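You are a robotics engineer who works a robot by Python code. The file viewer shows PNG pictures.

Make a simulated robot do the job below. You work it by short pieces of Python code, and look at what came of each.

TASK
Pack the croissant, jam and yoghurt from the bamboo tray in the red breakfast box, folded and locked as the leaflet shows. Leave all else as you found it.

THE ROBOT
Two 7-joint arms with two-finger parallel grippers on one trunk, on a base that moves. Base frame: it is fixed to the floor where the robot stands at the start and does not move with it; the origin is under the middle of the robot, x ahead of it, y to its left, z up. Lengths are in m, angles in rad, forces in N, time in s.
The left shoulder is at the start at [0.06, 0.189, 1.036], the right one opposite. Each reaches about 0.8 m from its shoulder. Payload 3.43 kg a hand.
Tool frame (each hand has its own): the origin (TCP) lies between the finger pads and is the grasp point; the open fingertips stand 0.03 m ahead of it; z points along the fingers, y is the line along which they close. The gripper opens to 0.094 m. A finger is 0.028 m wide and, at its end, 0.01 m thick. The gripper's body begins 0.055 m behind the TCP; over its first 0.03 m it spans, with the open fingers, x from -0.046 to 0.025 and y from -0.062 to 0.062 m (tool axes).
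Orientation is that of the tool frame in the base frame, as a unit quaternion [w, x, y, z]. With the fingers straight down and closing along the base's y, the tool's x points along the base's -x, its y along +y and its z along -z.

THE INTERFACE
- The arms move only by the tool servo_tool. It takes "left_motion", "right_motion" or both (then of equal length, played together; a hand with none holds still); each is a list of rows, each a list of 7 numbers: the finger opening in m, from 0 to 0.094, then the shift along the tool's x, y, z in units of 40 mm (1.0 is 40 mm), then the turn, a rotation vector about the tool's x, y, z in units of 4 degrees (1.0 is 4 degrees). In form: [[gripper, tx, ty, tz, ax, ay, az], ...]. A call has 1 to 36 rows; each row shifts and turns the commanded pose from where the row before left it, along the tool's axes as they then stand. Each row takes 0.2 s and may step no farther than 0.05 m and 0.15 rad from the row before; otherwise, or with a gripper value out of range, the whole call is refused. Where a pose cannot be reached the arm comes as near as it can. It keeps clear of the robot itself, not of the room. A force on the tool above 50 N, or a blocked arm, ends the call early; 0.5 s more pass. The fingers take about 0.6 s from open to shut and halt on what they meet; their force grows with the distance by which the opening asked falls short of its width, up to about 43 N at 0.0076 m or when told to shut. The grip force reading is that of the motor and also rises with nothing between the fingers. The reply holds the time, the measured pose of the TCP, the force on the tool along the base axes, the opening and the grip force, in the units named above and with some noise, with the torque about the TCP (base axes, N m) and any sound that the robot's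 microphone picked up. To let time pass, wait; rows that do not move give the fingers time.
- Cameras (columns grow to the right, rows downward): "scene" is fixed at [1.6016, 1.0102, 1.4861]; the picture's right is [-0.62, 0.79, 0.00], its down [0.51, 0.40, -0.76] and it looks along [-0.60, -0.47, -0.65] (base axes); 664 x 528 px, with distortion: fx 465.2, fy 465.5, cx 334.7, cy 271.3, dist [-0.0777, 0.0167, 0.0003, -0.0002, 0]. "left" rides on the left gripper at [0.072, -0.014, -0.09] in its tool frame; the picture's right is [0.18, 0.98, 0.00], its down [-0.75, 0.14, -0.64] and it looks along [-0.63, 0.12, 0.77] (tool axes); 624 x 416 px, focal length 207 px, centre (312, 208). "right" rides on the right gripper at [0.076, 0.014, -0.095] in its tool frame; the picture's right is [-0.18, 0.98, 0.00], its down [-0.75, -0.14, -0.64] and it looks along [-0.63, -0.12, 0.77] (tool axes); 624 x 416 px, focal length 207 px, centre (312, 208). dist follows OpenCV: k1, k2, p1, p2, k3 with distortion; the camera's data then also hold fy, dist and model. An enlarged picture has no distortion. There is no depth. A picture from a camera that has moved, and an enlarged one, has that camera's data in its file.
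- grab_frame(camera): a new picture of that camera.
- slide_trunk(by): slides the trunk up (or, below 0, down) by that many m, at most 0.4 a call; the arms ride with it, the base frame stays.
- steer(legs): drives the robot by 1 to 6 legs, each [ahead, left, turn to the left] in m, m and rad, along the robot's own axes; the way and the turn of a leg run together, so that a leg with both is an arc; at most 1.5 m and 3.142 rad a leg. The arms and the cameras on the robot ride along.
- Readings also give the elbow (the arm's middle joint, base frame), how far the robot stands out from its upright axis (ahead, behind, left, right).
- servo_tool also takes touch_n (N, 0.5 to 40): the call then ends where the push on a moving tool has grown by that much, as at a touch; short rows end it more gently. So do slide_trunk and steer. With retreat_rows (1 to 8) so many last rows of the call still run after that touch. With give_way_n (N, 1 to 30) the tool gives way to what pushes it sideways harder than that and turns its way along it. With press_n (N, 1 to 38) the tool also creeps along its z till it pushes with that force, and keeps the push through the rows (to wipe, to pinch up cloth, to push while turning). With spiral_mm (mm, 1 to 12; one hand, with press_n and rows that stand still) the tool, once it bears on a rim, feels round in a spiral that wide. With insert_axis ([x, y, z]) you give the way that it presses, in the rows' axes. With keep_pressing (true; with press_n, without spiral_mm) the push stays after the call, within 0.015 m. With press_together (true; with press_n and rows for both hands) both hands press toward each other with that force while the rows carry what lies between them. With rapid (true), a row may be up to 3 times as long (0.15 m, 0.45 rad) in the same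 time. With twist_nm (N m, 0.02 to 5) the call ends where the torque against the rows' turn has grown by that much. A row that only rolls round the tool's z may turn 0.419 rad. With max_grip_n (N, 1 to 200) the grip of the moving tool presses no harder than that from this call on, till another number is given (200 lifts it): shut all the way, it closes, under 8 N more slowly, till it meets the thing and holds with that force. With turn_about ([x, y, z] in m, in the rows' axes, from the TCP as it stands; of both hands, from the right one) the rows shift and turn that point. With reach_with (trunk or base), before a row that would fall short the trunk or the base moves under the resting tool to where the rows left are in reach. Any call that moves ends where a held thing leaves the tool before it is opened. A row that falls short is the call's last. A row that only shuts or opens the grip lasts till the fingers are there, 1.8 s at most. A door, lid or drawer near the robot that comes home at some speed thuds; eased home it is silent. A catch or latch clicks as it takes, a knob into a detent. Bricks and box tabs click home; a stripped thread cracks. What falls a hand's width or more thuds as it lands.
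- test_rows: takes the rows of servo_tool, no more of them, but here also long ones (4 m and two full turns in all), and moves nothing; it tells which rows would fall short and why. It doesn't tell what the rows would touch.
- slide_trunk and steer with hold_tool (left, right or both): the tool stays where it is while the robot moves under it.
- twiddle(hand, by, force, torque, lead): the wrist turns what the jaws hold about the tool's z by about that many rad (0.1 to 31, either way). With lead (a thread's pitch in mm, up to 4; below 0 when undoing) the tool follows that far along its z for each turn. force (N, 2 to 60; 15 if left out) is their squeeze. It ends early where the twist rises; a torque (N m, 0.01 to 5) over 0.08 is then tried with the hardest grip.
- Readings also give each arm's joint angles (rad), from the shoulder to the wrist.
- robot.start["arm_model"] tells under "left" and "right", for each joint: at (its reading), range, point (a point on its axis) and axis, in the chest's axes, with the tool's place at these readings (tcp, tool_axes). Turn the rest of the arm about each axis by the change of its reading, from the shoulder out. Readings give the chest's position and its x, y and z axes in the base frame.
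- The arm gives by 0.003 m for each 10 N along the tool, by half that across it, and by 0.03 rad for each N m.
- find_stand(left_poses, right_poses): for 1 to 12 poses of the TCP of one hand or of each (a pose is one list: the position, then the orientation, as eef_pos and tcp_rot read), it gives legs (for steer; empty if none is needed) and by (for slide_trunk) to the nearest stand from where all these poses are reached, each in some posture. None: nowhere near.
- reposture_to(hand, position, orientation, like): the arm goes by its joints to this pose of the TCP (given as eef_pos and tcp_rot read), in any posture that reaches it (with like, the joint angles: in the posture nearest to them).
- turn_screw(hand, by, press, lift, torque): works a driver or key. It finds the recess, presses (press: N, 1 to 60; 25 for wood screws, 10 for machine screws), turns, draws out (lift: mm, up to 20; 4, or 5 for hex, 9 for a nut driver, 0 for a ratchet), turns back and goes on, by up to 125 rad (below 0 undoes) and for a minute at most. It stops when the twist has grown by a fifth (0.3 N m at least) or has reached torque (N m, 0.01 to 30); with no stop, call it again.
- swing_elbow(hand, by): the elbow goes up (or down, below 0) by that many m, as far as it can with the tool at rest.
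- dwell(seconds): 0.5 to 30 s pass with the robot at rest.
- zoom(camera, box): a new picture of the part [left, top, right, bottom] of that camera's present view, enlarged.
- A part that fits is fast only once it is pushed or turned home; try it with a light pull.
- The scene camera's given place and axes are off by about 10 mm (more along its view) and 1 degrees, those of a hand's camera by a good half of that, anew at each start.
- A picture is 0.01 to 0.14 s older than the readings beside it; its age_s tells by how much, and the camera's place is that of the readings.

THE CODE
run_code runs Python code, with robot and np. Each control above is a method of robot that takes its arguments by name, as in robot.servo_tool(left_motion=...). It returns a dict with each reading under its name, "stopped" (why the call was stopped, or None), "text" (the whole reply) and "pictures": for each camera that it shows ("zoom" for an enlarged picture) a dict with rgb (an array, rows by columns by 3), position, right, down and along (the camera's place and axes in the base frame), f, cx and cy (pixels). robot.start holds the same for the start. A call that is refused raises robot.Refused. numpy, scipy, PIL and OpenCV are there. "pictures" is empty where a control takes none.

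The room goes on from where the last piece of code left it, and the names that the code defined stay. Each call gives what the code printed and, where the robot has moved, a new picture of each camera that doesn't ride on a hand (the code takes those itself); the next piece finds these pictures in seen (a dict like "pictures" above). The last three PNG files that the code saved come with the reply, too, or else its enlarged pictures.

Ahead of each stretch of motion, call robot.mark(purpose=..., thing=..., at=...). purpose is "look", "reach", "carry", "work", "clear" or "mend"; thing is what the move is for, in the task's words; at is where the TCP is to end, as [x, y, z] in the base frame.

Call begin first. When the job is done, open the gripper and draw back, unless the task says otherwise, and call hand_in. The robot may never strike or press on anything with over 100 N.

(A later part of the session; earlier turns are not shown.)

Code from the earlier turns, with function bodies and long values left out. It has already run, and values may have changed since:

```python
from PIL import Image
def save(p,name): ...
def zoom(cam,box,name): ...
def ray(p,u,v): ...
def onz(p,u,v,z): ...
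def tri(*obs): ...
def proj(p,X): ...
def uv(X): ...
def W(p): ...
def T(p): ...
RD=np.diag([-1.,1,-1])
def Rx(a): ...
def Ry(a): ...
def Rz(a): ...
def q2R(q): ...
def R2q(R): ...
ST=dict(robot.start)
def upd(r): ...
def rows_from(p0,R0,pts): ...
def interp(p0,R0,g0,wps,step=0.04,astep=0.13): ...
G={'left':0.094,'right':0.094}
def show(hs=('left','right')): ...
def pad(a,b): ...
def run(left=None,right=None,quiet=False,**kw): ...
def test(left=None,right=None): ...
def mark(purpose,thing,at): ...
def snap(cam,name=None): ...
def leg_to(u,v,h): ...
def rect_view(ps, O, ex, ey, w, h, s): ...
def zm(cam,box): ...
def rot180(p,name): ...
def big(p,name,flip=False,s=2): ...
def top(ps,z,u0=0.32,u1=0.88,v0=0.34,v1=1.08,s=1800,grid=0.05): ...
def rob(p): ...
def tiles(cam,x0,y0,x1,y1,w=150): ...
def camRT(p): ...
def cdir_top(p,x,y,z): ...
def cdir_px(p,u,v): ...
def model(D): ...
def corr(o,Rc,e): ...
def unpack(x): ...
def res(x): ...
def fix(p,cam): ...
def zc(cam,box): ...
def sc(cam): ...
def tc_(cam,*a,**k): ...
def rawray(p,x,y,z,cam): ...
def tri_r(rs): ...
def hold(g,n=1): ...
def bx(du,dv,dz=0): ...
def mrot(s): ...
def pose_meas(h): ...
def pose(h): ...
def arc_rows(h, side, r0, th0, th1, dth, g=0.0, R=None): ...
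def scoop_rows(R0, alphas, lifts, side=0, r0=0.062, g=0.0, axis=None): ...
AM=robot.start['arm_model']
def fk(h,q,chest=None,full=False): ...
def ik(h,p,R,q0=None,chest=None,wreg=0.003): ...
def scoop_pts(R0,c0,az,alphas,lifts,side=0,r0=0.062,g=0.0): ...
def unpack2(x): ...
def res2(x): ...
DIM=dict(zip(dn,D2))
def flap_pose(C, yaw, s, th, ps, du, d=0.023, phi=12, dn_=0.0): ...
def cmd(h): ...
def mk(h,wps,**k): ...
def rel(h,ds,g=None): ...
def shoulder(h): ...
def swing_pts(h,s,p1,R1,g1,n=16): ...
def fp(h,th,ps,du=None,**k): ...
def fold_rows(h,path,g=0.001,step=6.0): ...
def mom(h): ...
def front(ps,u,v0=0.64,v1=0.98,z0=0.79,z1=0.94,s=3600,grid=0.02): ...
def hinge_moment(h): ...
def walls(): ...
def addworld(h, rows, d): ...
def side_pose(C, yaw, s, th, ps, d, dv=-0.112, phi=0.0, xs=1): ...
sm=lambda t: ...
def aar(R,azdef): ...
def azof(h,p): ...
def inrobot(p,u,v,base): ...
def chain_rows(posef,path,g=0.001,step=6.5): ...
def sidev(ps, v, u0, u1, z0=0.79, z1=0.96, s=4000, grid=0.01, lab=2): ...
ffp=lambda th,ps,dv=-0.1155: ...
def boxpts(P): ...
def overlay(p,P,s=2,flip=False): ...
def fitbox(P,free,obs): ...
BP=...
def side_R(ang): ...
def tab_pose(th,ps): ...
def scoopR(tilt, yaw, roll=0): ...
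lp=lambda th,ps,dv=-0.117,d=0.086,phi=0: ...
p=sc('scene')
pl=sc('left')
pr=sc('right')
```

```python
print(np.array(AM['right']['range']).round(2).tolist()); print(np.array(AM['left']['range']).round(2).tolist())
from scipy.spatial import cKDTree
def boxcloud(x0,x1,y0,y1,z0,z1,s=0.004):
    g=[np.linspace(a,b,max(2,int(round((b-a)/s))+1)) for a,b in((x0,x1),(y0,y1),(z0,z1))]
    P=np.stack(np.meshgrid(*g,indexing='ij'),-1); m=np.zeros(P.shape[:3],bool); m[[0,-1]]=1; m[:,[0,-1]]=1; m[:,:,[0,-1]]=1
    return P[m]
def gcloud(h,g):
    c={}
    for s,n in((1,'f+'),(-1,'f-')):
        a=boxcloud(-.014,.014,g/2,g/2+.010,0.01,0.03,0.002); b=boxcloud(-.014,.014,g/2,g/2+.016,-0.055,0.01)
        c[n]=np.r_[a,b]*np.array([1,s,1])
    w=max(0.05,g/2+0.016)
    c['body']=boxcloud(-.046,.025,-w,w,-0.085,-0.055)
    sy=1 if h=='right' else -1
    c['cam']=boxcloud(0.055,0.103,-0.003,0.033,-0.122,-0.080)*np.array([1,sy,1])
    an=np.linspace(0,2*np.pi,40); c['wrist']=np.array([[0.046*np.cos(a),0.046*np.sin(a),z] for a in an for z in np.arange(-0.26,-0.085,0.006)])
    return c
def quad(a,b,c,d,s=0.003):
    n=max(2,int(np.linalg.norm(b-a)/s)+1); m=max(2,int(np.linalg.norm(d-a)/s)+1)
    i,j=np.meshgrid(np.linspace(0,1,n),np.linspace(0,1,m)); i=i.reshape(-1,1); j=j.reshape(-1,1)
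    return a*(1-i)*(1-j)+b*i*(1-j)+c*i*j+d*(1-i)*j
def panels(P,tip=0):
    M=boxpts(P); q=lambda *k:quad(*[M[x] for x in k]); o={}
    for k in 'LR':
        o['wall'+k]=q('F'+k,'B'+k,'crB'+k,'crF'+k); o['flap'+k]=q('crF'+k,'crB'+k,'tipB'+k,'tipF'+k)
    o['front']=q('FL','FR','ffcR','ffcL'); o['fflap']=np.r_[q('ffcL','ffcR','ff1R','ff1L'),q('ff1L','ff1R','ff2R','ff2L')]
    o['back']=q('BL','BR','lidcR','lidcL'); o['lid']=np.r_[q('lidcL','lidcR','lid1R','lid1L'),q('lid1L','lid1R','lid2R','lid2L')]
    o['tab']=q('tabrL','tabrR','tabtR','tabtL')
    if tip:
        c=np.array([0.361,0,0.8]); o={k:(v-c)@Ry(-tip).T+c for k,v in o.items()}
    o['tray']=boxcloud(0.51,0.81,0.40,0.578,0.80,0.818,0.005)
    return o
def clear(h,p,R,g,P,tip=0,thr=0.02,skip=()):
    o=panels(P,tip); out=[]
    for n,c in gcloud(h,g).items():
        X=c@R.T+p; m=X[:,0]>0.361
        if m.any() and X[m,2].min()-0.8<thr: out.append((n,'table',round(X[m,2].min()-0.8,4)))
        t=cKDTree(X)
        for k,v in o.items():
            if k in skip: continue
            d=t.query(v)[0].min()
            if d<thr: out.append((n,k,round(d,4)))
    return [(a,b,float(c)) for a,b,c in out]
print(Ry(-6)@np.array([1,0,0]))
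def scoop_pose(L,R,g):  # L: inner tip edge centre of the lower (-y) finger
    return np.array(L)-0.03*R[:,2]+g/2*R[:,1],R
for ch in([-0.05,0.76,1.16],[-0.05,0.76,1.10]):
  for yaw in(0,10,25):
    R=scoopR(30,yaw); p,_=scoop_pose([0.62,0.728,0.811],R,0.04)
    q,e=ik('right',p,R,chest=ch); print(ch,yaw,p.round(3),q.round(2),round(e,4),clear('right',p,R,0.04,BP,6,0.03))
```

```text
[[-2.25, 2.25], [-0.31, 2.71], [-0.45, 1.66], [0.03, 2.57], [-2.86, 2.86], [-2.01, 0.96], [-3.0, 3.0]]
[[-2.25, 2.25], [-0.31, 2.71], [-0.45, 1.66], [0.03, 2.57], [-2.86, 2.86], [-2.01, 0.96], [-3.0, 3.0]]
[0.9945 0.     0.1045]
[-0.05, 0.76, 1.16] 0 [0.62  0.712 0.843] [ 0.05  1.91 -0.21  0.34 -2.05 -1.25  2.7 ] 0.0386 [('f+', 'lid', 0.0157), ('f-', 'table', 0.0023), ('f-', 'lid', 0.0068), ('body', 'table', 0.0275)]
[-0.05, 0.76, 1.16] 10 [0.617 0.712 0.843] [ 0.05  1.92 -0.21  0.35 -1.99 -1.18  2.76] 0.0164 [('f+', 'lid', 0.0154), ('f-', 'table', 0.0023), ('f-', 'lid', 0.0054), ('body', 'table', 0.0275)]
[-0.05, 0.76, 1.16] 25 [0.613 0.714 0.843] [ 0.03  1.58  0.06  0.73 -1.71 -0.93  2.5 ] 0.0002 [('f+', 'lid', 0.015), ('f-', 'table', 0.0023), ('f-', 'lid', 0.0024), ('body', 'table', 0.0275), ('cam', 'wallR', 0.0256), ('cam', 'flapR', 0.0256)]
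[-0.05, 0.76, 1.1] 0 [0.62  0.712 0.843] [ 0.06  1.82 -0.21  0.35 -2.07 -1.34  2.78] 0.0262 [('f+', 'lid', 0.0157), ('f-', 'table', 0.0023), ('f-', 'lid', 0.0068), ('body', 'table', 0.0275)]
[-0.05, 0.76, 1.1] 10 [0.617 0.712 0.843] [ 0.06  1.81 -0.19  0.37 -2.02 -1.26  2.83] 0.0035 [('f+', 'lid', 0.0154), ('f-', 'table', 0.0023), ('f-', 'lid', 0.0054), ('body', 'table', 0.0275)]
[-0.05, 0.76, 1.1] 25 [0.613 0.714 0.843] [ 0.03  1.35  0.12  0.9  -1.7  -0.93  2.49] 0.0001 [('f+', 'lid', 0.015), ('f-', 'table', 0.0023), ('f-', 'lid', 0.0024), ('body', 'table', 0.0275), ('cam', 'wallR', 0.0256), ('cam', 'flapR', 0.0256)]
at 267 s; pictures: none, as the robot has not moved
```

```python
def vR(p,xs=1):
    a=np.radians(p); z=np.array([np.sin(a),0,-np.cos(a)]); x=np.array([0,xs,0.]); return np.stack([x,np.cross(z,x),z],1)
def vpose(N,p,g,xs=1):  # N = inner tip edge of near finger
    R=vR(p,xs); a=np.radians(p); yy=np.array([np.cos(a),0,np.sin(a)])
    return np.array(N)+g/2*yy-0.03*R[:,2],R
def pitchR(p): return Ry(-p)@RD
print(pitchR(10)[:,2])
for ch in([-0.05,0.76,1.16],[-0.05,0.76,1.10],[-0.08,0.76,1.10],[-0.05,0.72,1.10]):
    print('chest',ch)
    q=None
    for a in[(40,40),(50,55),(70,55),(90,60),(90,83)]:
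        p,R=lp(*a,d=0.068); q,e=ik('right',p,R,q0=q,chest=ch); print('  R',a,p.round(3),q.round(2),round(e,4))
    q=None
    for nm,(p,R) in[('press',(np.array([0.305,0.82,0.825]),pitchR(8))),('tab',(np.array([0.50,0.814,1.0]),pitchR(0))),('tab',(np.array([0.50,0.814,1.0]),pitchR(-10)))]:
        q,e=ik('left',p,R,q0=q,chest=ch); print('  L',nm,p.round(3),q.round(2),round(e,4))
    q1=q
    for xs in(1,-1):
      for pp in(20,35,45):
        for N in([0.265,0.814,0.84],[0.332,0.814,0.868]):
            p,R=vpose(N,pp,0.04,xs); q0=q1.copy(); q0[6]+=-1.5*xs
            best=min([ik('left',p,R,q0=qq,chest=ch) for qq in(q0,q0*np.r_[np.ones(6),-1])],key=lambda t:t[1]); print('  LV',xs,pp,p.round(3),best[0].round(2),round(best[1],4))
```

```text
[ 0.1736  0.     -0.9848]
chest [-0.05, 0.76, 1.16]
  R (40, 40) [0.545 0.697 0.92 ] [ 0.15  1.85 -0.07  0.4  -1.66 -1.69  1.12] 0.0004
  R (50, 55) [0.505 0.697 0.929] [ 0.16  1.45  0.28  0.75 -1.7  -1.67  0.4 ] 0.0001
  R (70, 55) [0.46  0.697 0.932] [ 0.17  1.23  0.5   0.93 -1.72 -1.65 -0.13] 0.0001
  R (90, 60) [0.412 0.697 0.916] [ 0.19  1.12  0.69  1.   -1.75 -1.63 -0.72] 0.0
  R (90, 83) [0.404 0.697 0.89 ] [ 0.2   1.17  0.74  0.9  -1.76 -1.63 -1.13] 0.0
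  L press [0.305 0.82  0.825] [-0.45  0.89  0.23  2.1   0.29 -0.2   0.16] 0.0002
  L tab [0.5   0.814 1.   ] [-0.27  0.96 -0.14  1.38  0.    0.94  0.27] 0.0002
  L tab [0.5   0.814 1.   ] [-0.25  1.   -0.21  1.45  0.05  0.95  0.22] 0.0298
  LV 1 20 [0.274 0.814 0.875] [-0.6   0.69  0.32  2.33  0.4  -0.51 -1.35] 0.0001
  LV 1 20 [0.341 0.814 0.903] [-0.47  0.74  0.07  2.29  0.55 -0.3  -1.65] 0.0002
  LV 1 35 [0.264 0.814 0.876] [-0.77  0.68  0.52  2.32  0.53 -0.92 -1.24] 0.0002
  LV 1 35 [0.331 0.814 0.904] [-0.58  0.67  0.31  2.31  0.48 -0.74 -1.45] 0.0002
  LV 1 45 [0.258 0.814 0.875] [-0.91  0.74  0.64  2.27  0.66 -1.15 -1.14] 0.0002
  LV 1 45 [0.325 0.814 0.903] [-0.66  0.68  0.46  2.28  0.54 -1.02 -1.37] 0.0002
  LV -1 20 [0.274 0.814 0.875] [-0.6   0.68  0.33  2.32  0.41 -0.51  1.79] 0.0002
  LV -1 20 [0.341 0.814 0.903] [-0.47  0.73  0.08  2.28  0.55 -0.3   1.49] 0.0002
  LV -1 35 [0.264 0.814 0.876] [-0.77  0.67  0.54  2.31  0.53 -0.91  1.9 ] 0.0002
  LV -1 35 [0.331 0.814 0.904] [-0.58  0.66  0.32  2.3   0.49 -0.73  1.69] 0.0002
  LV -1 45 [0.258 0.814 0.875] [-0.91  0.72  0.66  2.25  0.66 -1.14  2.  ] 0.0002
  LV -1 45 [0.325 0.814 0.903] [-0.67  0.67  0.48  2.27  0.54 -1.01  1.77] 0.0002
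chest [-0.05, 0.76, 1.1]
  R (40, 40) [0.545 0.697 0.92 ] [ 0.15  1.47  0.17  0.64 -1.67 -1.68  1.03] 0.0
  R (50, 55) [0.505 0.697 0.929] [ 0.16  1.2   0.42  0.84 -1.69 -1.67  0.42] 0.0001
  R (70, 55) [0.46  0.697 0.932] [ 0.17  0.99  0.61  1.   -1.72 -1.66 -0.08] 0.0001
  R (90, 60) [0.412 0.697 0.916] [ 0.19  0.87  0.8   1.08 -1.75 -1.64 -0.66] 0.0
  R (90, 83) [0.404 0.697 0.89 ] [ 0.2   0.91  0.88  0.99 -1.75 -1.64 -1.09] 0.0
  L press [0.305 0.82  0.825] [-0.45  0.28  0.89  1.75 -0.52  0.12  0.96] 0.0004
  L tab [0.5   0.814 1.   ] [-0.27  0.84 -0.19  1.48  0.    0.95  0.27] 0.0152
  L tab [0.5   0.814 1.   ] [-0.25  0.85 -0.22  1.52  0.05  0.95  0.23] 0.0456
  LV 1 20 [0.274 0.814 0.875] [-0.6  -0.17  1.15  1.86 -1.54  0.19  0.54] 0.0004
  LV 1 20 [0.341 0.814 0.903] [-0.47  0.22  0.59  2.   -1.44  0.16  0.32] 0.0003
  LV 1 35 [0.264 0.814 0.876] [-0.77  0.49  0.39  2.49  0.6  -0.78 -1.35] 0.0002
  LV 1 35 [0.331 0.814 0.904] [-0.58  0.51  0.17  2.44  0.6  -0.59 -1.59] 0.0001
  LV 1 45 [0.258 0.814 0.875] [-0.91  0.52  0.54  2.45  0.7  -1.04 -1.24] 0.0002
  LV 1 45 [0.325 0.814 0.903] [-0.67  0.45  0.4   2.39 -2.54  0.87  1.66] 0.0003
  LV -1 20 [0.274 0.814 0.875] [-0.6   0.53  0.16  2.48  0.57 -0.37  1.61] 0.0001
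  LV -1 20 [0.341 0.814 0.903] [-0.47  0.24  0.55  2.03 -1.5   0.16 -2.76] 0.0003
  LV -1 35 [0.264 0.814 0.876] [-0.77  0.48  0.41  2.48  0.6  -0.78  1.79] 0.0002
  LV -1 35 [0.331 0.814 0.904] [-0.58  0.5   0.18  2.43  0.6  -0.59  1.55] 0.0001
  LV -1 45 [0.258 0.814 0.875] [-0.91  0.5   0.56  2.43  0.71 -1.03  1.9 ] 0.0002
  LV -1 45 [0.325 0.814 0.903] [-0.66  0.49  0.35  2.42  0.6  -0.88  1.67] 0.0002
chest [-0.08, 0.76, 1.1]
  R (40, 40) [0.545 0.697 0.92 ] [ 0.14  1.86 -0.19  0.35 -1.63 -1.68  1.3 ] 0.0035
  R (50, 55) [0.505 0.697 0.929] [ 0.15  1.42  0.13  0.81 -1.68 -1.67  0.52] 0.0002
  R (70, 55) [0.46  0.697 0.932] [ 0.16  1.18  0.32  1.05 -1.71 -1.66 -0.03] 0.0001
  R (90, 60) [0.412 0.697 0.916] [ 0.18  1.06  0.49  1.17 -1.73 -1.64 -0.63] 0.0
  R (90, 83) [0.404 0.697 0.89 ] [ 0.18  1.1   0.55  1.1  -1.74 -1.64 -1.06] 0.0
  L press [0.305 0.82  0.825] [-0.41  0.47  0.63  1.81 -0.48  0.11  0.88] 0.0003
  L tab [0.5   0.814 1.   ] [-0.25  0.9  -0.21  1.38  0.    0.95  0.25] 0.025
  L tab [0.5   0.814 1.   ] [-0.24  0.91 -0.22  1.42  0.05  0.95  0.22] 0.0555
  LV 1 20 [0.274 0.814 0.875] [-0.54  0.59  0.08  2.43  0.61 -0.31 -1.65] 0.0002
  LV 1 20 [0.341 0.814 0.903] [-0.43  0.41  0.34  2.05 -1.39  0.14  0.22] 0.0003
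  LV 1 35 [0.264 0.814 0.876] [-0.67  0.51  0.35  2.43  0.56 -0.73 -1.43] 0.0002
  LV 1 35 [0.331 0.814 0.904] [-0.52  0.55  0.14  2.36  0.6  -0.53 -1.66] 0.0001
  LV 1 45 [0.258 0.814 0.875] [-0.78  0.53  0.51  2.4   0.63 -1.01 -1.33] 0.0002
  LV 1 45 [0.325 0.814 0.903] [-0.59  0.52  0.3   2.36  0.56 -0.82 -1.53] 0.0002
  LV -1 20 [0.274 0.814 0.875] [-0.54 -0.02  1.02  1.84 -1.59  0.18 -2.61] 0.0004
  LV -1 20 [0.341 0.814 0.903] [-0.43  0.44  0.29  2.07 -1.44  0.14 -2.86] 0.0003
  LV -1 35 [0.264 0.814 0.876] [-0.67  0.5   0.36  2.42  0.57 -0.73  1.71] 0.0002
  LV -1 35 [0.331 0.814 0.904] [-0.52  0.54  0.15  2.35  0.6  -0.52  1.47] 0.0001
  LV -1 45 [0.258 0.814 0.875] [-0.79  0.51  0.53  2.39  0.63 -1.    1.81] 0.0002
  LV -1 45 [0.325 0.814 0.903] [-0.59  0.51  0.32  2.35  0.56 -0.82  1.6 ] 0.0002
chest [-0.05, 0.72, 1.1]
  R (40, 40) [0.545 0.697 0.92 ] [ 0.07  1.44  0.2   0.67 -1.62 -1.62  1.01] 0.0
  R (50, 55) [0.505 0.697 0.929] [ 0.08  1.18  0.44  0.86 -1.63 -1.62  0.4 ] 0.0001
  R (70, 55) [0.46  0.697 0.932] [ 0.08  0.97  0.63  1.02 -1.65 -1.61 -0.1 ] 0.0001
  R (90, 60) [0.412 0.697 0.916] [ 0.09  0.85  0.82  1.1  -1.66 -1.6  -0.67] 0.0
  R (90, 83) [0.404 0.697 0.89 ] [ 0.1   0.9   0.89  1.01 -1.66 -1.6  -1.1 ] 0.0
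  L press [0.305 0.82  0.825] [-0.32  0.21  0.96  1.76 -0.5   0.08  0.81] 0.0004
  L tab [0.5   0.814 1.   ] [-0.19  0.82 -0.19  1.5   0.    0.95  0.19] 0.0123
  L tab [0.5   0.814 1.   ] [-0.18  0.84 -0.22  1.55  0.04  0.95  0.16] 0.0432
  LV 1 20 [0.274 0.814 0.875] [-0.45  0.46  0.25  2.5   0.37 -0.41 -1.49] 0.0001
  LV 1 20 [0.341 0.814 0.903] [-0.34  0.1   0.74  1.97 -1.49  0.12  0.25] 0.0004
  LV 1 35 [0.264 0.814 0.876] [-0.6   0.39  0.54  2.49  0.44 -0.86 -1.36] 0.0002
  LV 1 35 [0.331 0.814 0.904] [-0.43  0.44  0.27  2.46  0.42 -0.63 -1.55] 0.0002
  LV 1 45 [0.258 0.814 0.875] [-0.73  0.4   0.74  2.43  0.55 -1.13 -1.26] 0.0002
  LV 1 45 [0.325 0.814 0.903] [-0.5   0.41  0.47  2.44  0.43 -0.94 -1.47] 0.0002
  LV -1 20 [0.274 0.814 0.875] [-0.45  0.45  0.27  2.49  0.38 -0.41  1.65] 0.0002
  LV -1 20 [0.341 0.814 0.903] [-0.35  0.11  0.71  1.99 -1.56  0.12 -2.83] 0.0004
  LV -1 35 [0.264 0.814 0.876] [-0.6   0.38  0.56  2.48  0.44 -0.85  1.78] 0.0002
  LV -1 35 [0.331 0.814 0.904] [-0.43  0.43  0.28  2.45  0.42 -0.63  1.59] 0.0002
  LV -1 45 [0.258 0.814 0.875] [-0.73  0.38  0.76  2.41  0.55 -1.12  1.88] 0.0002
  LV -1 45 [0.325 0.814 0.903] [-0.5   0.4   0.48  2.43  0.44 -0.93  1.67] 0.0002
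at 267 s; pictures: none, as the robot has not moved
```

```python
G['left']=0.0
mark('reach','red breakfast box (front wall and lid)',[0.537,0.815,0.882])
r=upd(robot.steer(legs=[leg_to(-0.05,0.76,0)])); show()
def pitchA(p,az): return Rz(az)@Ry(-p)@RD
Rl=pitchA(-8,-10)
zl=Rl[:,2]
tipc=np.array([0.2955,0.814,0.8035])   # fingertip centre when the wall is flat
Pl=lambda s: tipc-zl*(0.03+s)
print(Pl(0),Pl(0.13))
Rs=scoopR(30,25)
ps,_=scoop_pose([0.617,0.692,0.8135],Rs,0.04)
L=mk('left',[([0.49,0.815,0.94],pitchA(8,-10),0.0),([0.37,0.812,0.975],pitchA(-6,-10),0.0),(Pl(0.125),Rl,0.0,0.03),(Pl(0.045),Rl,0.0,0.03)])
Rr=mk('right',[([0.565,0.63,0.91],scoopR(24,18,10),0.035),(ps,Rs,0.04,0.025)],astep=0.11)
print(len(L),len(Rr)); test(L,Rr)
for s in(0.125,0.10,0.07,0.045): print(s,clear('left',Pl(s),Rl,0.0,BP,0,0.02))
print(clear('right',ps,Rs,0.04,BP,0,0.03))
```

```text
left p [0.5362 0.8173 0.8804] z [ 0.283  0.007 -0.959] y [-0.009  1.     0.005] F [ 1.2 -0.5  0.9] w 0.0 gf 0.0 q [-0.281, 1.072, 0.026, 1.419, -0.243, 0.356, 0.506] elb [0.297 0.867 1.278]
right p [0.502  0.6073 0.9963] z [ 0.01   1.    -0.007] y [-0.706  0.012  0.708] F [-0.3 -0.6  0.5] w 0.0198 gf 0.0 q [0.333, 1.271, 0.251, 0.906, -1.826, -1.775, 1.47] elb [0.305 0.47  1.179]
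t 268.8 base [-0.047  0.765] -0.002 chest z 1.161 stopped None
[0.2996 0.8133 0.8332] [0.3174 0.8101 0.9619]
11 12
every row is in reach
0.125 []
0.1 [('f+', 'fflap', 0.0099), ('f-', 'fflap', 0.0082)]
0.07 [('f+', 'fflap', 0.0096), ('f-', 'fflap', 0.0069)]
0.045 [('f+', 'front', 0.0105), ('f+', 'fflap', 0.0096), ('f-', 'front', 0.0094), ('f-', 'fflap', 0.0069)]
[('f-', 'table', 0.0048), ('f-', 'lid', 0.02), ('body', 'tray', 0.0179)]
at 269 s; pictures: scene
```

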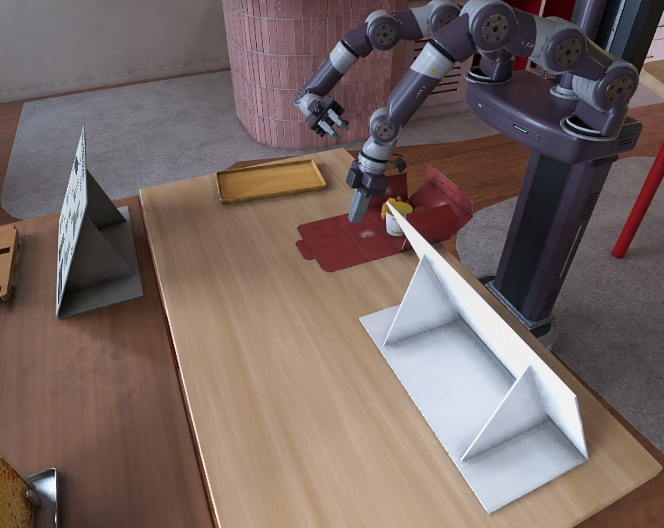

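```python
mark('reach','red breakfast box (front wall and lid)',Pl(0.045))
r=run(L,Rr)
pl=sc('left'); pr=sc('right')
Image.fromarray(overlay(pl,BP,2)).save('a.png'); Image.fromarray(overlay(pr,BP,2)).save('b.png')
p=zc('scene',[290,130,520,300]); Image.fromarray(overlay(p,BP,2)).save('c.png')
```

```text
left p [0.3051 0.8108 0.8788] z [-0.138  0.023 -0.99 ] y [ 0.175  0.985 -0.001] F [0.8 0.3 1.2] w 0.0 gf 0.1 q [-0.422, 0.738, 0.237, 1.944, 0.098, 0.356, 0.154] elb [0.244 0.842 1.338]
right p [0.6099 0.6778 0.8467] z [ 0.369  0.784 -0.5  ] y [0.213 0.452 0.866] F [-0.6  0.  -0.5] w 0.0399 gf 0.0 q [0.103, 1.524, 0.093, 0.782, -1.726, -0.974, 2.45] elb [0.328 0.539 1.127]
t 272.1 base [-0.0469  0.765 ] -0.001 chest z 1.1595 stopped None
  >> left joints allow a turn about the tool's z of: [3.142, -2.793]
  >> right joints allow a turn about the tool's z of: [0.524, -5.76]
at 272 s; pictures: scene, a.png, b.png, c.png
```

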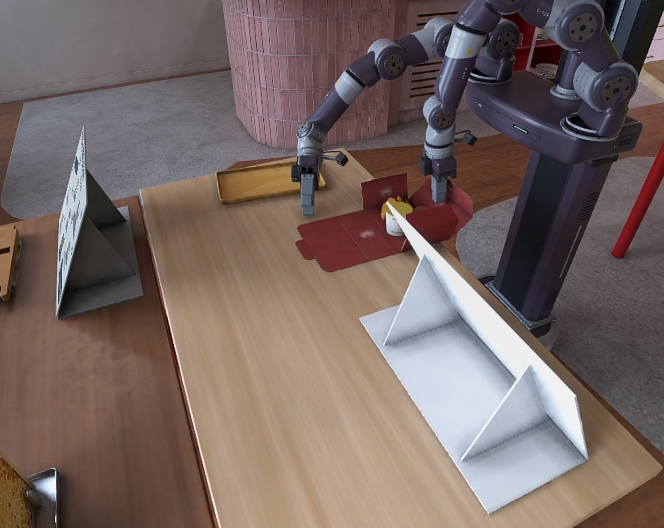

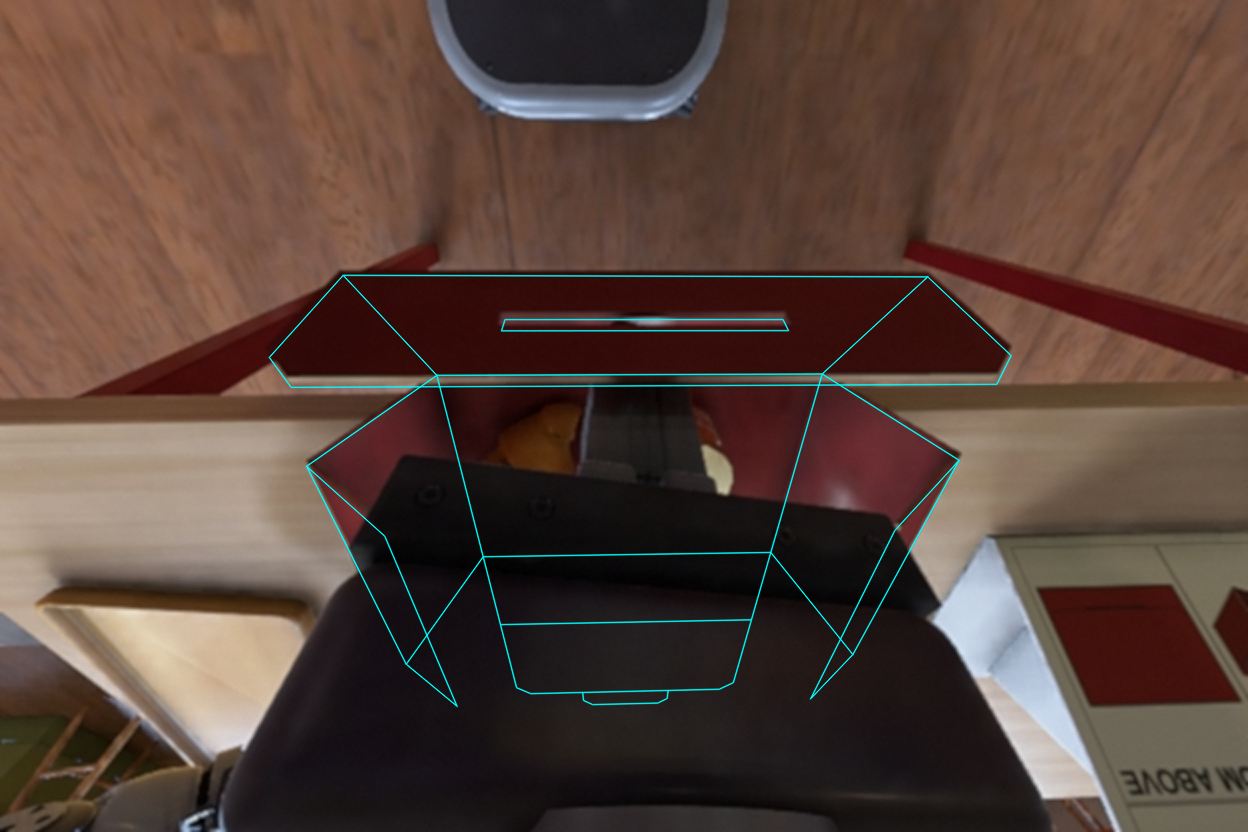

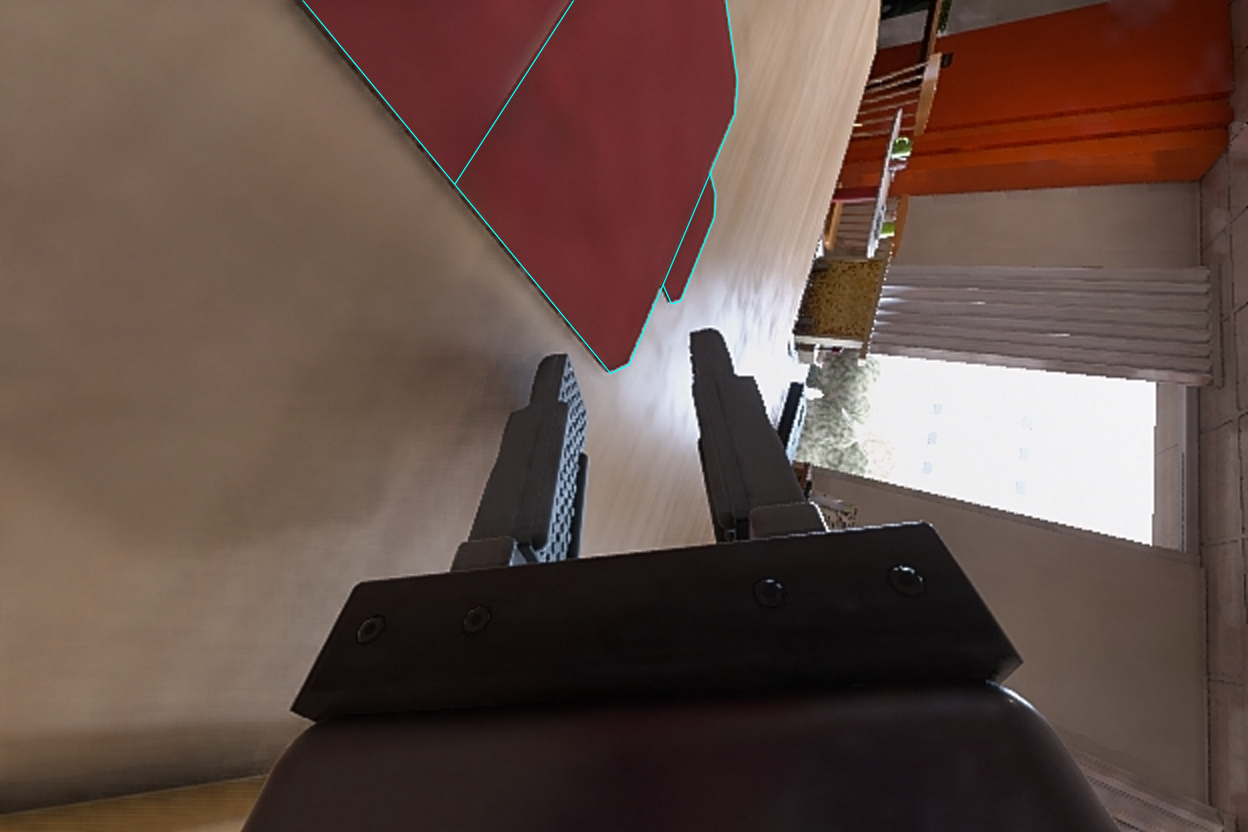

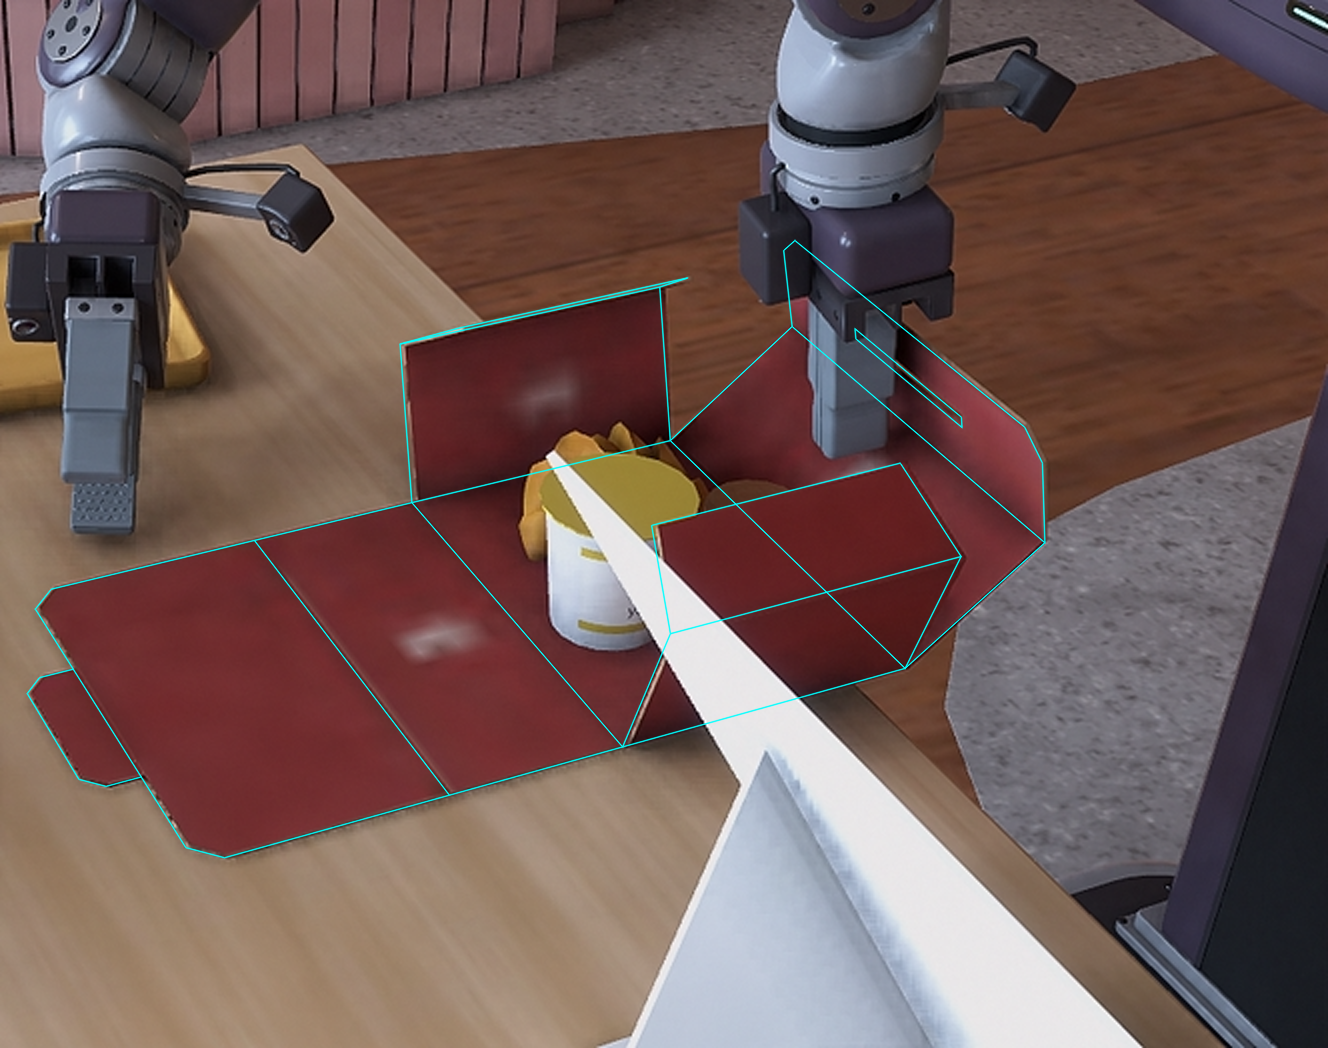

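```python
mark('work','red breakfast box (tilt it to raise the lid edge)',Pl(-0.0045))
L=mk('left',[(Pl(0.012),Rl,0.0,0.012),(Pl(0.002),Rl,0.0,0.005),(Pl(-0.0045),Rl,0.0,0.0022)])
r=run(L)
pr=sc('right'); Image.fromarray(overlay(pr,BP,2)).save('b.png')
p=zc('scene',[290,130,520,300]); Image.fromarray(overlay(p,BP,2)).save('c.png')
```

```text
left p [0.3002 0.8139 0.8303] z [-0.134  0.025 -0.991] y [0.174 0.985 0.001] F [ 0.9 -0.3  2.8] w 0.0 gf 0.3 q [-0.424, 0.859, 0.291, 1.88, 0.138, 0.246, 0.113] elb [0.266 0.836 1.298]
t 274.2 base [-0.0469  0.765 ] -0.002 chest z 1.1595 stopped None
  >> left joints allow a turn about the tool's z of: [3.142, -2.793]
at 274 s; pictures: scene, b.png, c.png
```

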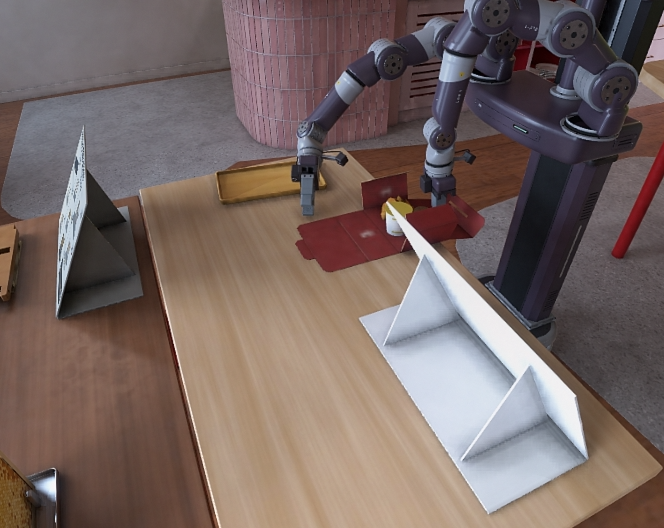

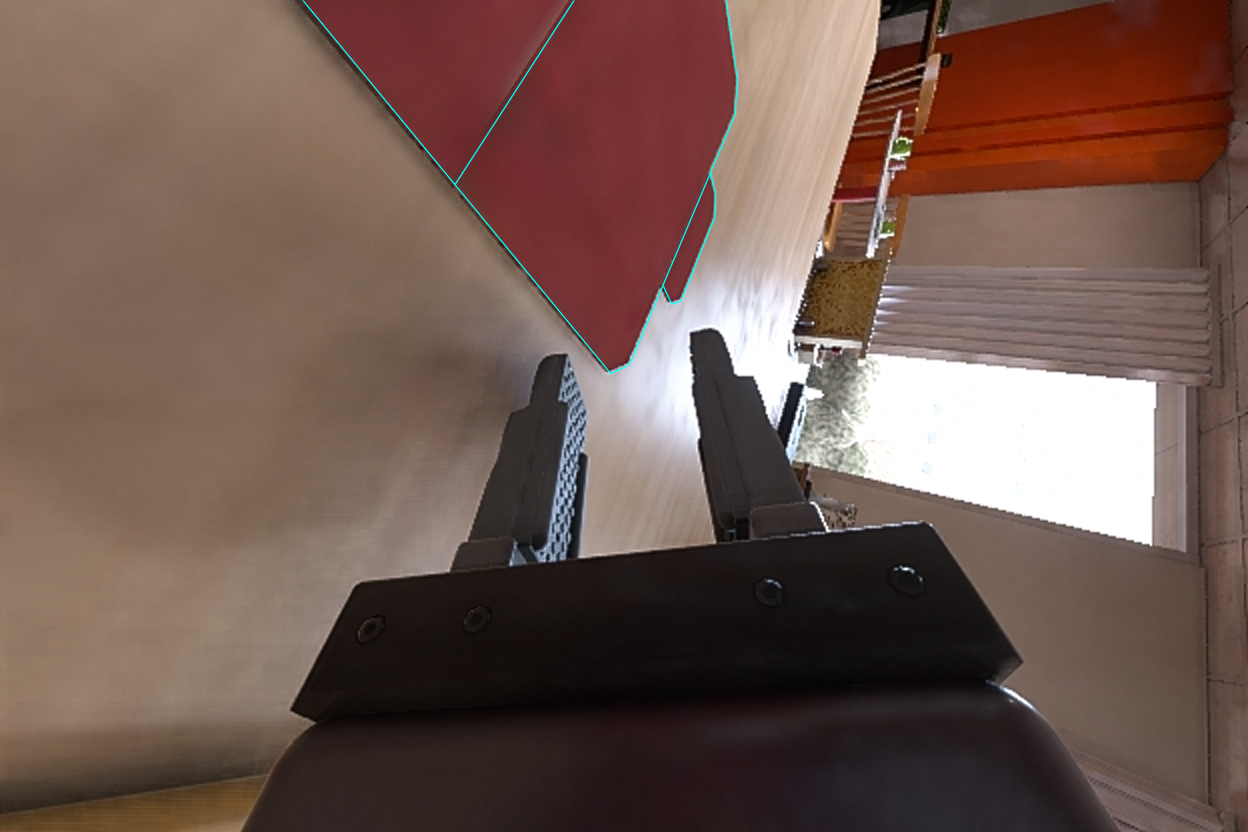

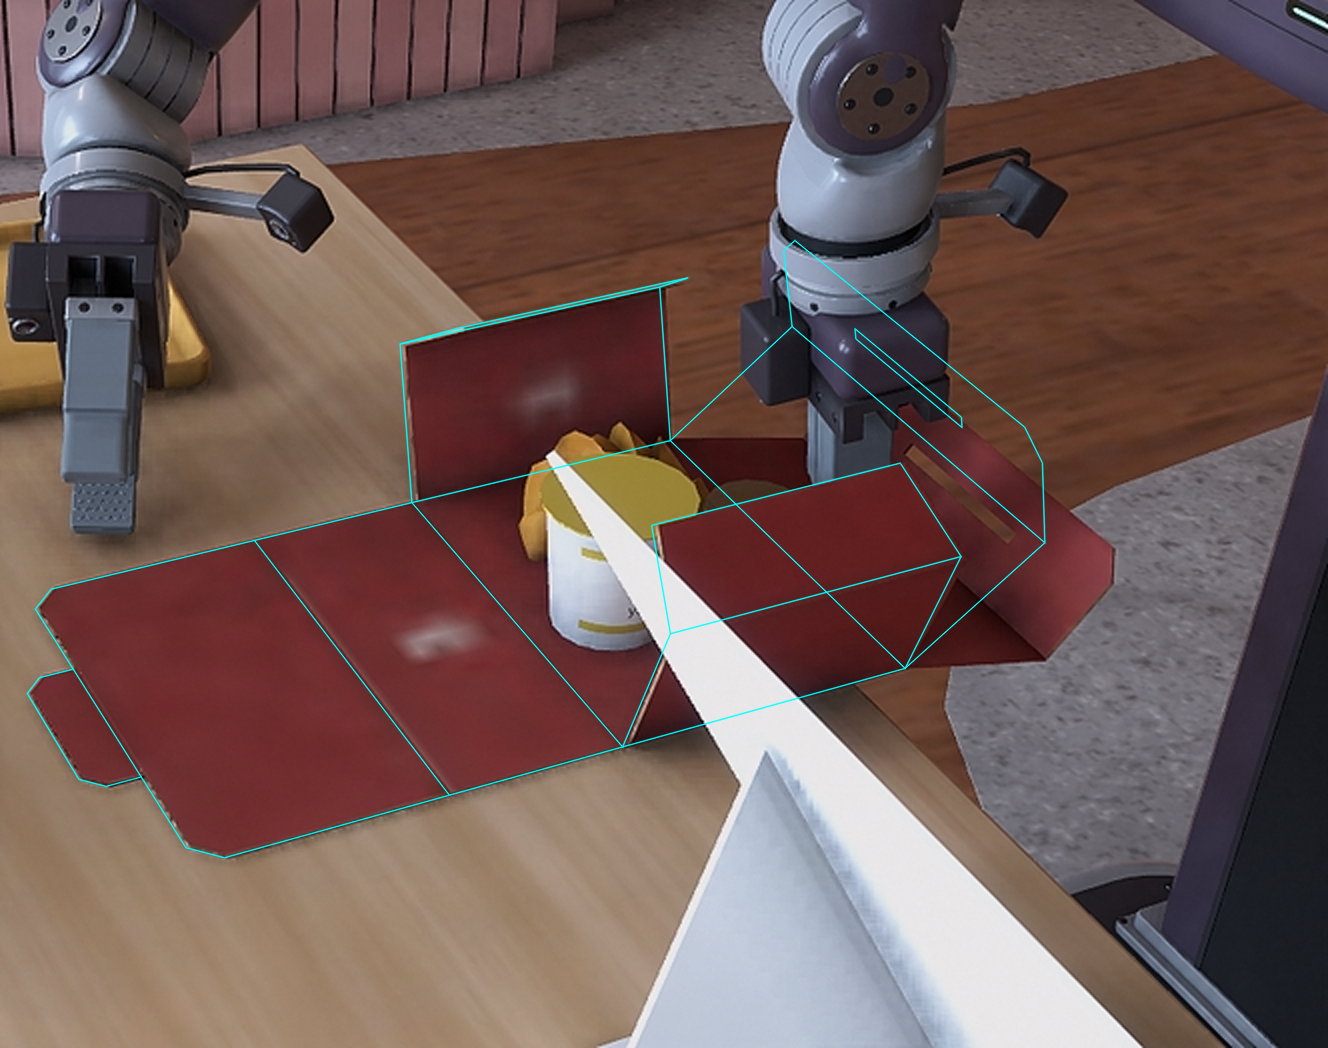

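```python
Q=fitbox(dict(BP,tF=0),['tF','pF'],[(p,2,{'ffcL':(1046,659),'ff1L':(1114,581),'ff2L':(1113,549)})])
pl=sc('left'); Image.fromarray(overlay(pl,Q,2)).save('a.png')
print(pose_meas('left')[0], T(ST['left_contact_force']), mom('left'))
```

```text
{'cu': 0.402, 'cv': 0.8142, 'yaw': 0.0, 'tL': 73, 'pL': 72.0347, 'tR': 73, 'pR': 72.7906, 'tF': -12.7036, 'pF': 61.9833, 'tB': 0, 'pB': 0, 'xB': 0} rms mm 0.51
[0.2994 0.8141 0.8281] [ 0.8585 -0.3361  2.8   ] [-0.002 -0.081  0.01 ]
at 274 s; pictures: a.png
```

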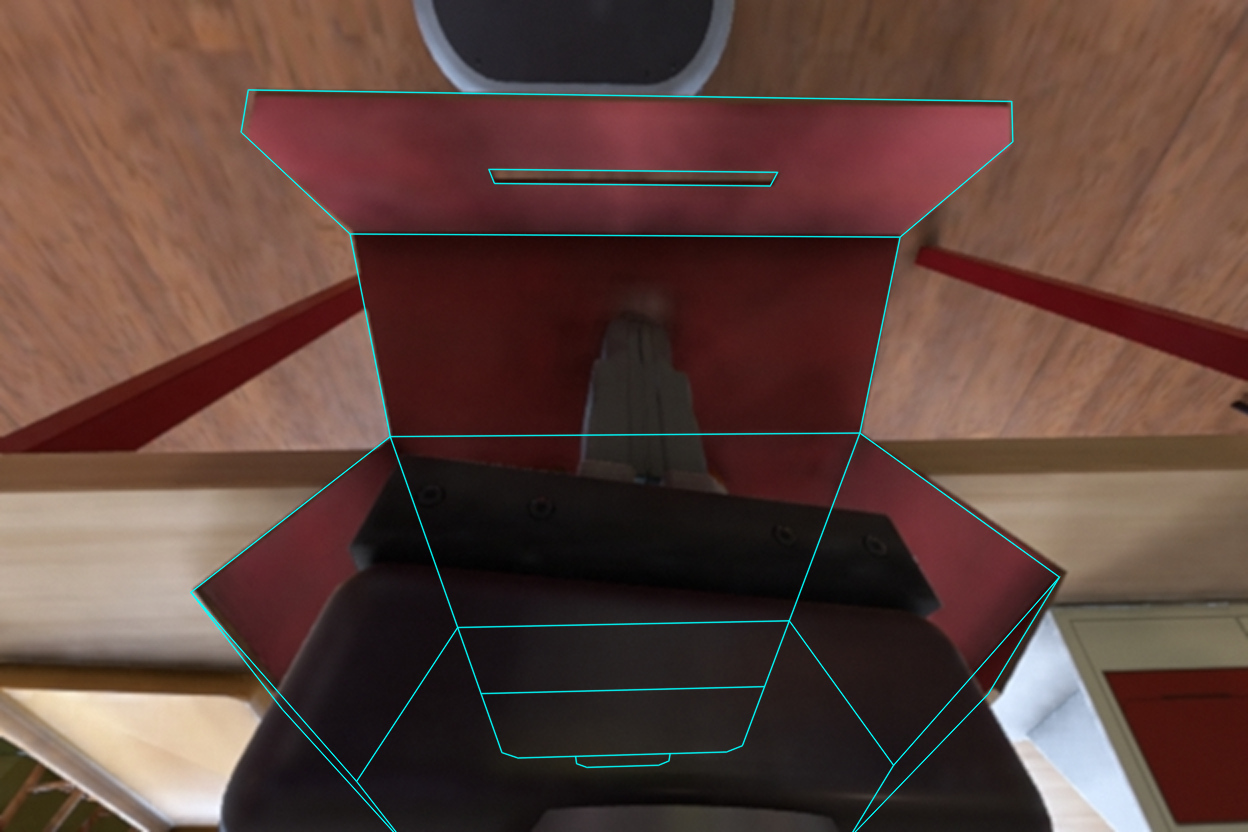

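```python
L=rel('left',[[0,0,-0.002],[0,0,-0.004]])
r=run(L)
pr=sc('right'); Image.fromarray(overlay(pr,BP,2)).save('b.png')
p=zc('scene',[290,130,520,300]); Image.fromarray(overlay(p,Q,2)).save('c.png')
```

```text
left p [0.3    0.8146 0.8251] z [-0.137  0.027 -0.99 ] y [0.175 0.985 0.002] F [0.3 0.9 2. ] w 0.0 gf 0.8 q [-0.424, 0.873, 0.293, 1.868, 0.138, 0.243, 0.113] elb [0.268 0.834 1.295]
t 274.9 base [-0.0469  0.765 ] -0.002 chest z 1.1595 stopped None
  >> left joints allow a turn about the tool's z of: [3.142, -2.793]
at 275 s; pictures: scene, b.png, c.png
```

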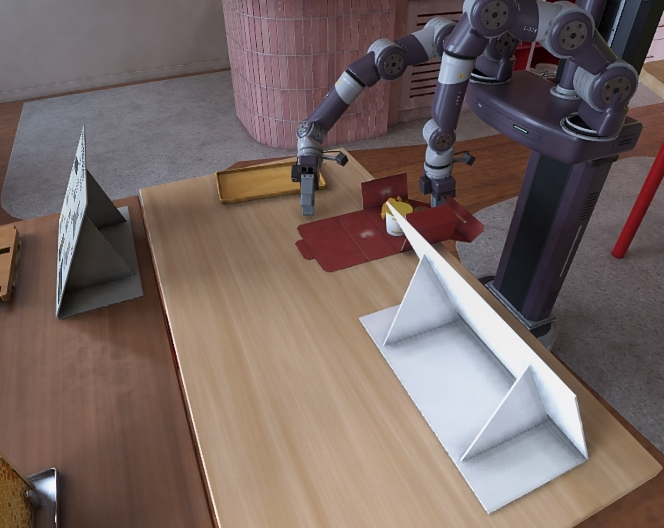

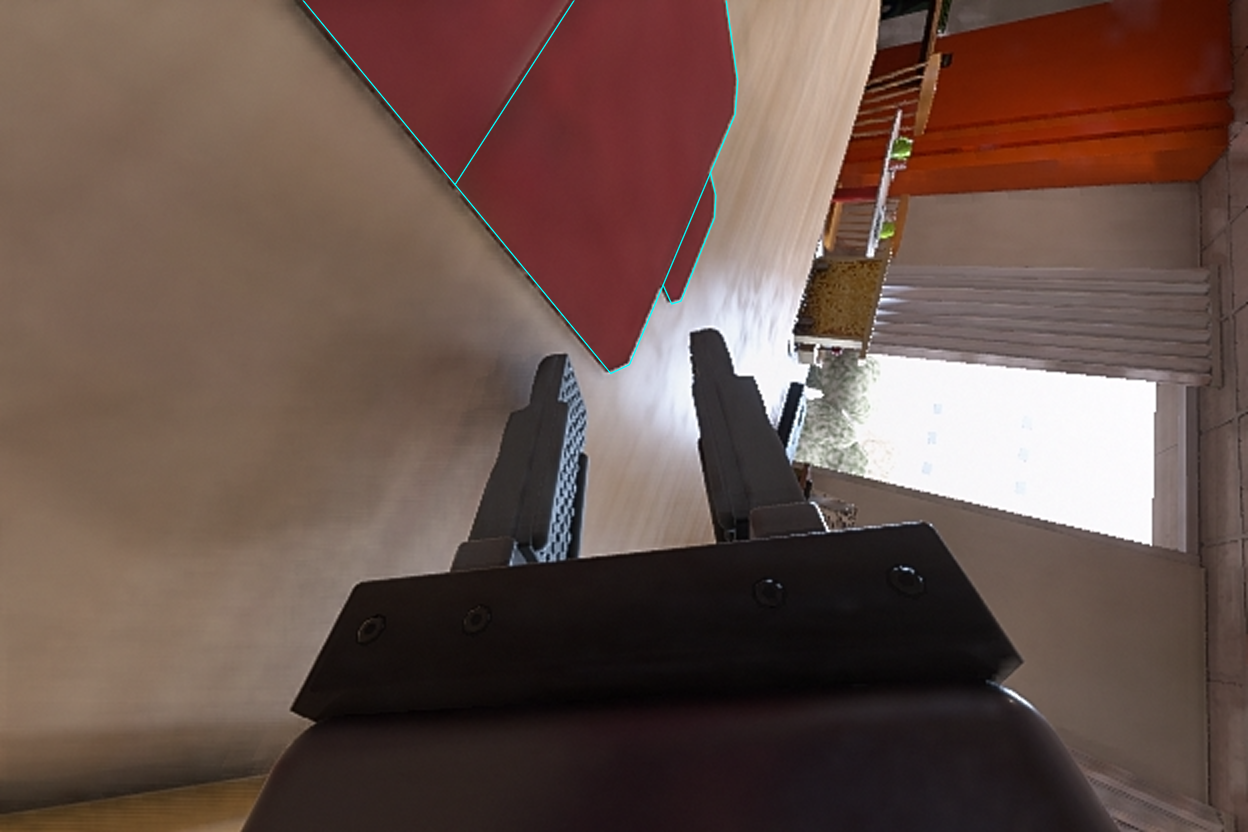

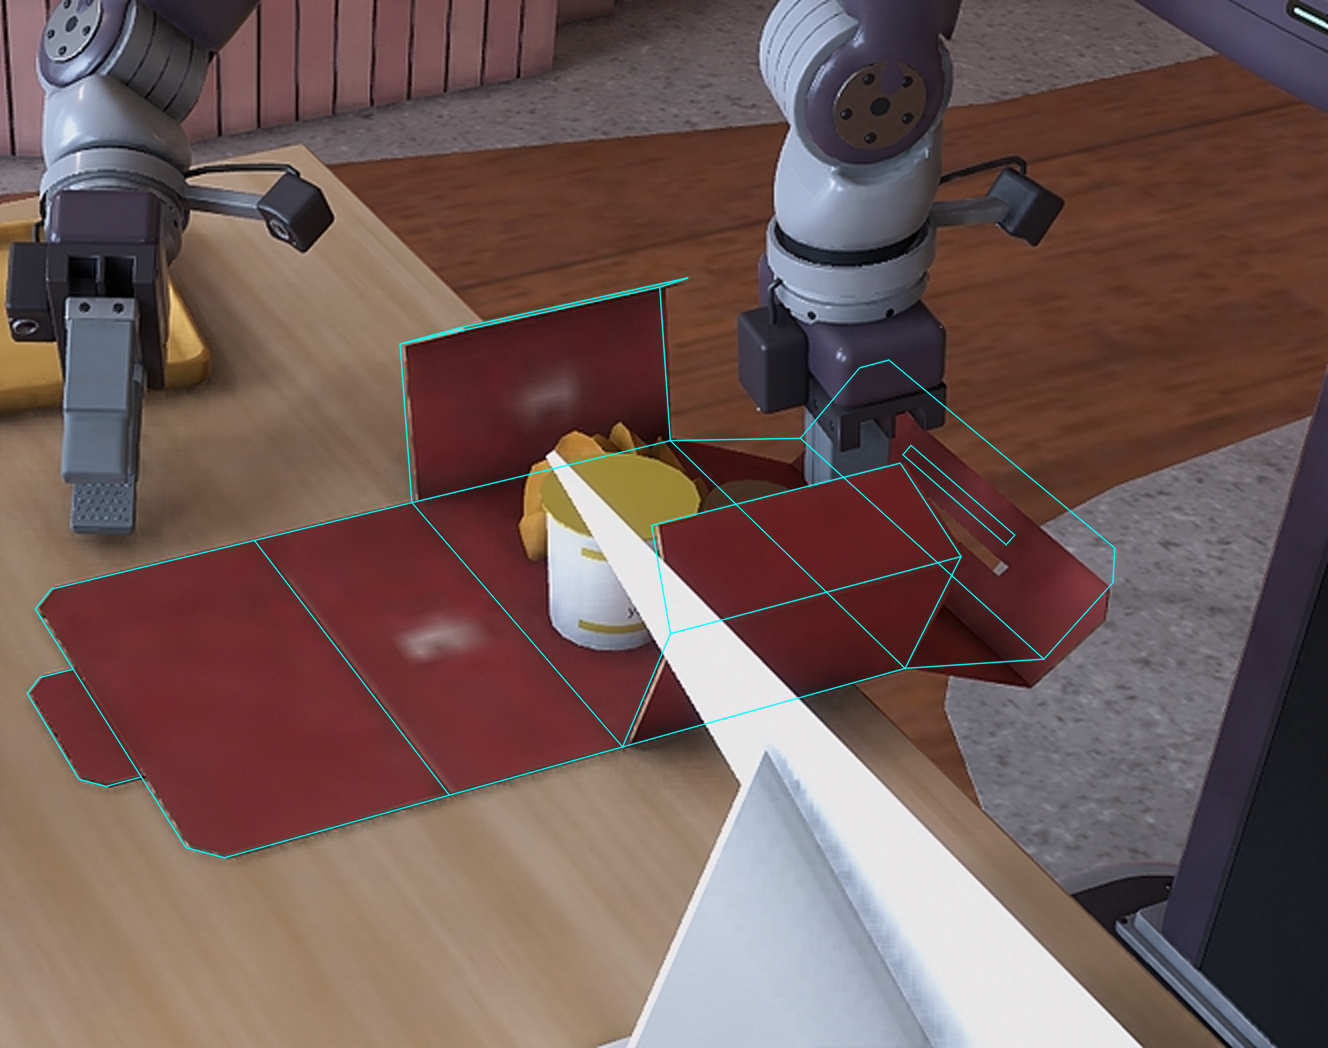

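```python
p0,R0=pose('left'); print('far edge',p0+0.03*R0[:,2]-0.014*R0[:,0])
ps_=[zc('left',[212,150,412,283]), zc('scene',[385,190,445,238])]
save(ps_[0],'a.png'); save(ps_[1],'b.png')
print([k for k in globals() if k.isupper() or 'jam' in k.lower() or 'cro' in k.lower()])
```

```text
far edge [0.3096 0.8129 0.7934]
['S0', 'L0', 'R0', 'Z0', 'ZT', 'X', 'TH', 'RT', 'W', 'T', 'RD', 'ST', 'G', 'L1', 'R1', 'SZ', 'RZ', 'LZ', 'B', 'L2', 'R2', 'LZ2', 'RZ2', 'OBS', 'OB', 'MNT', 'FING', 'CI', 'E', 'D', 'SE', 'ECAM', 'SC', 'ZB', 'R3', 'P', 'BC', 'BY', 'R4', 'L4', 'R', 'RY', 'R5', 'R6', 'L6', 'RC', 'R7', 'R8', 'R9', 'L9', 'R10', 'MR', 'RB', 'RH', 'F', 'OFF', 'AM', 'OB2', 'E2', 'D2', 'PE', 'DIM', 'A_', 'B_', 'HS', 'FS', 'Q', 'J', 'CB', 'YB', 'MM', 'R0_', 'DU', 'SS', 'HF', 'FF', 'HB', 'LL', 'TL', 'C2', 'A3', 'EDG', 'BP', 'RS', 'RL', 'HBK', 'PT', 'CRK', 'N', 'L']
at 275 s; pictures: a.png, b.png
```

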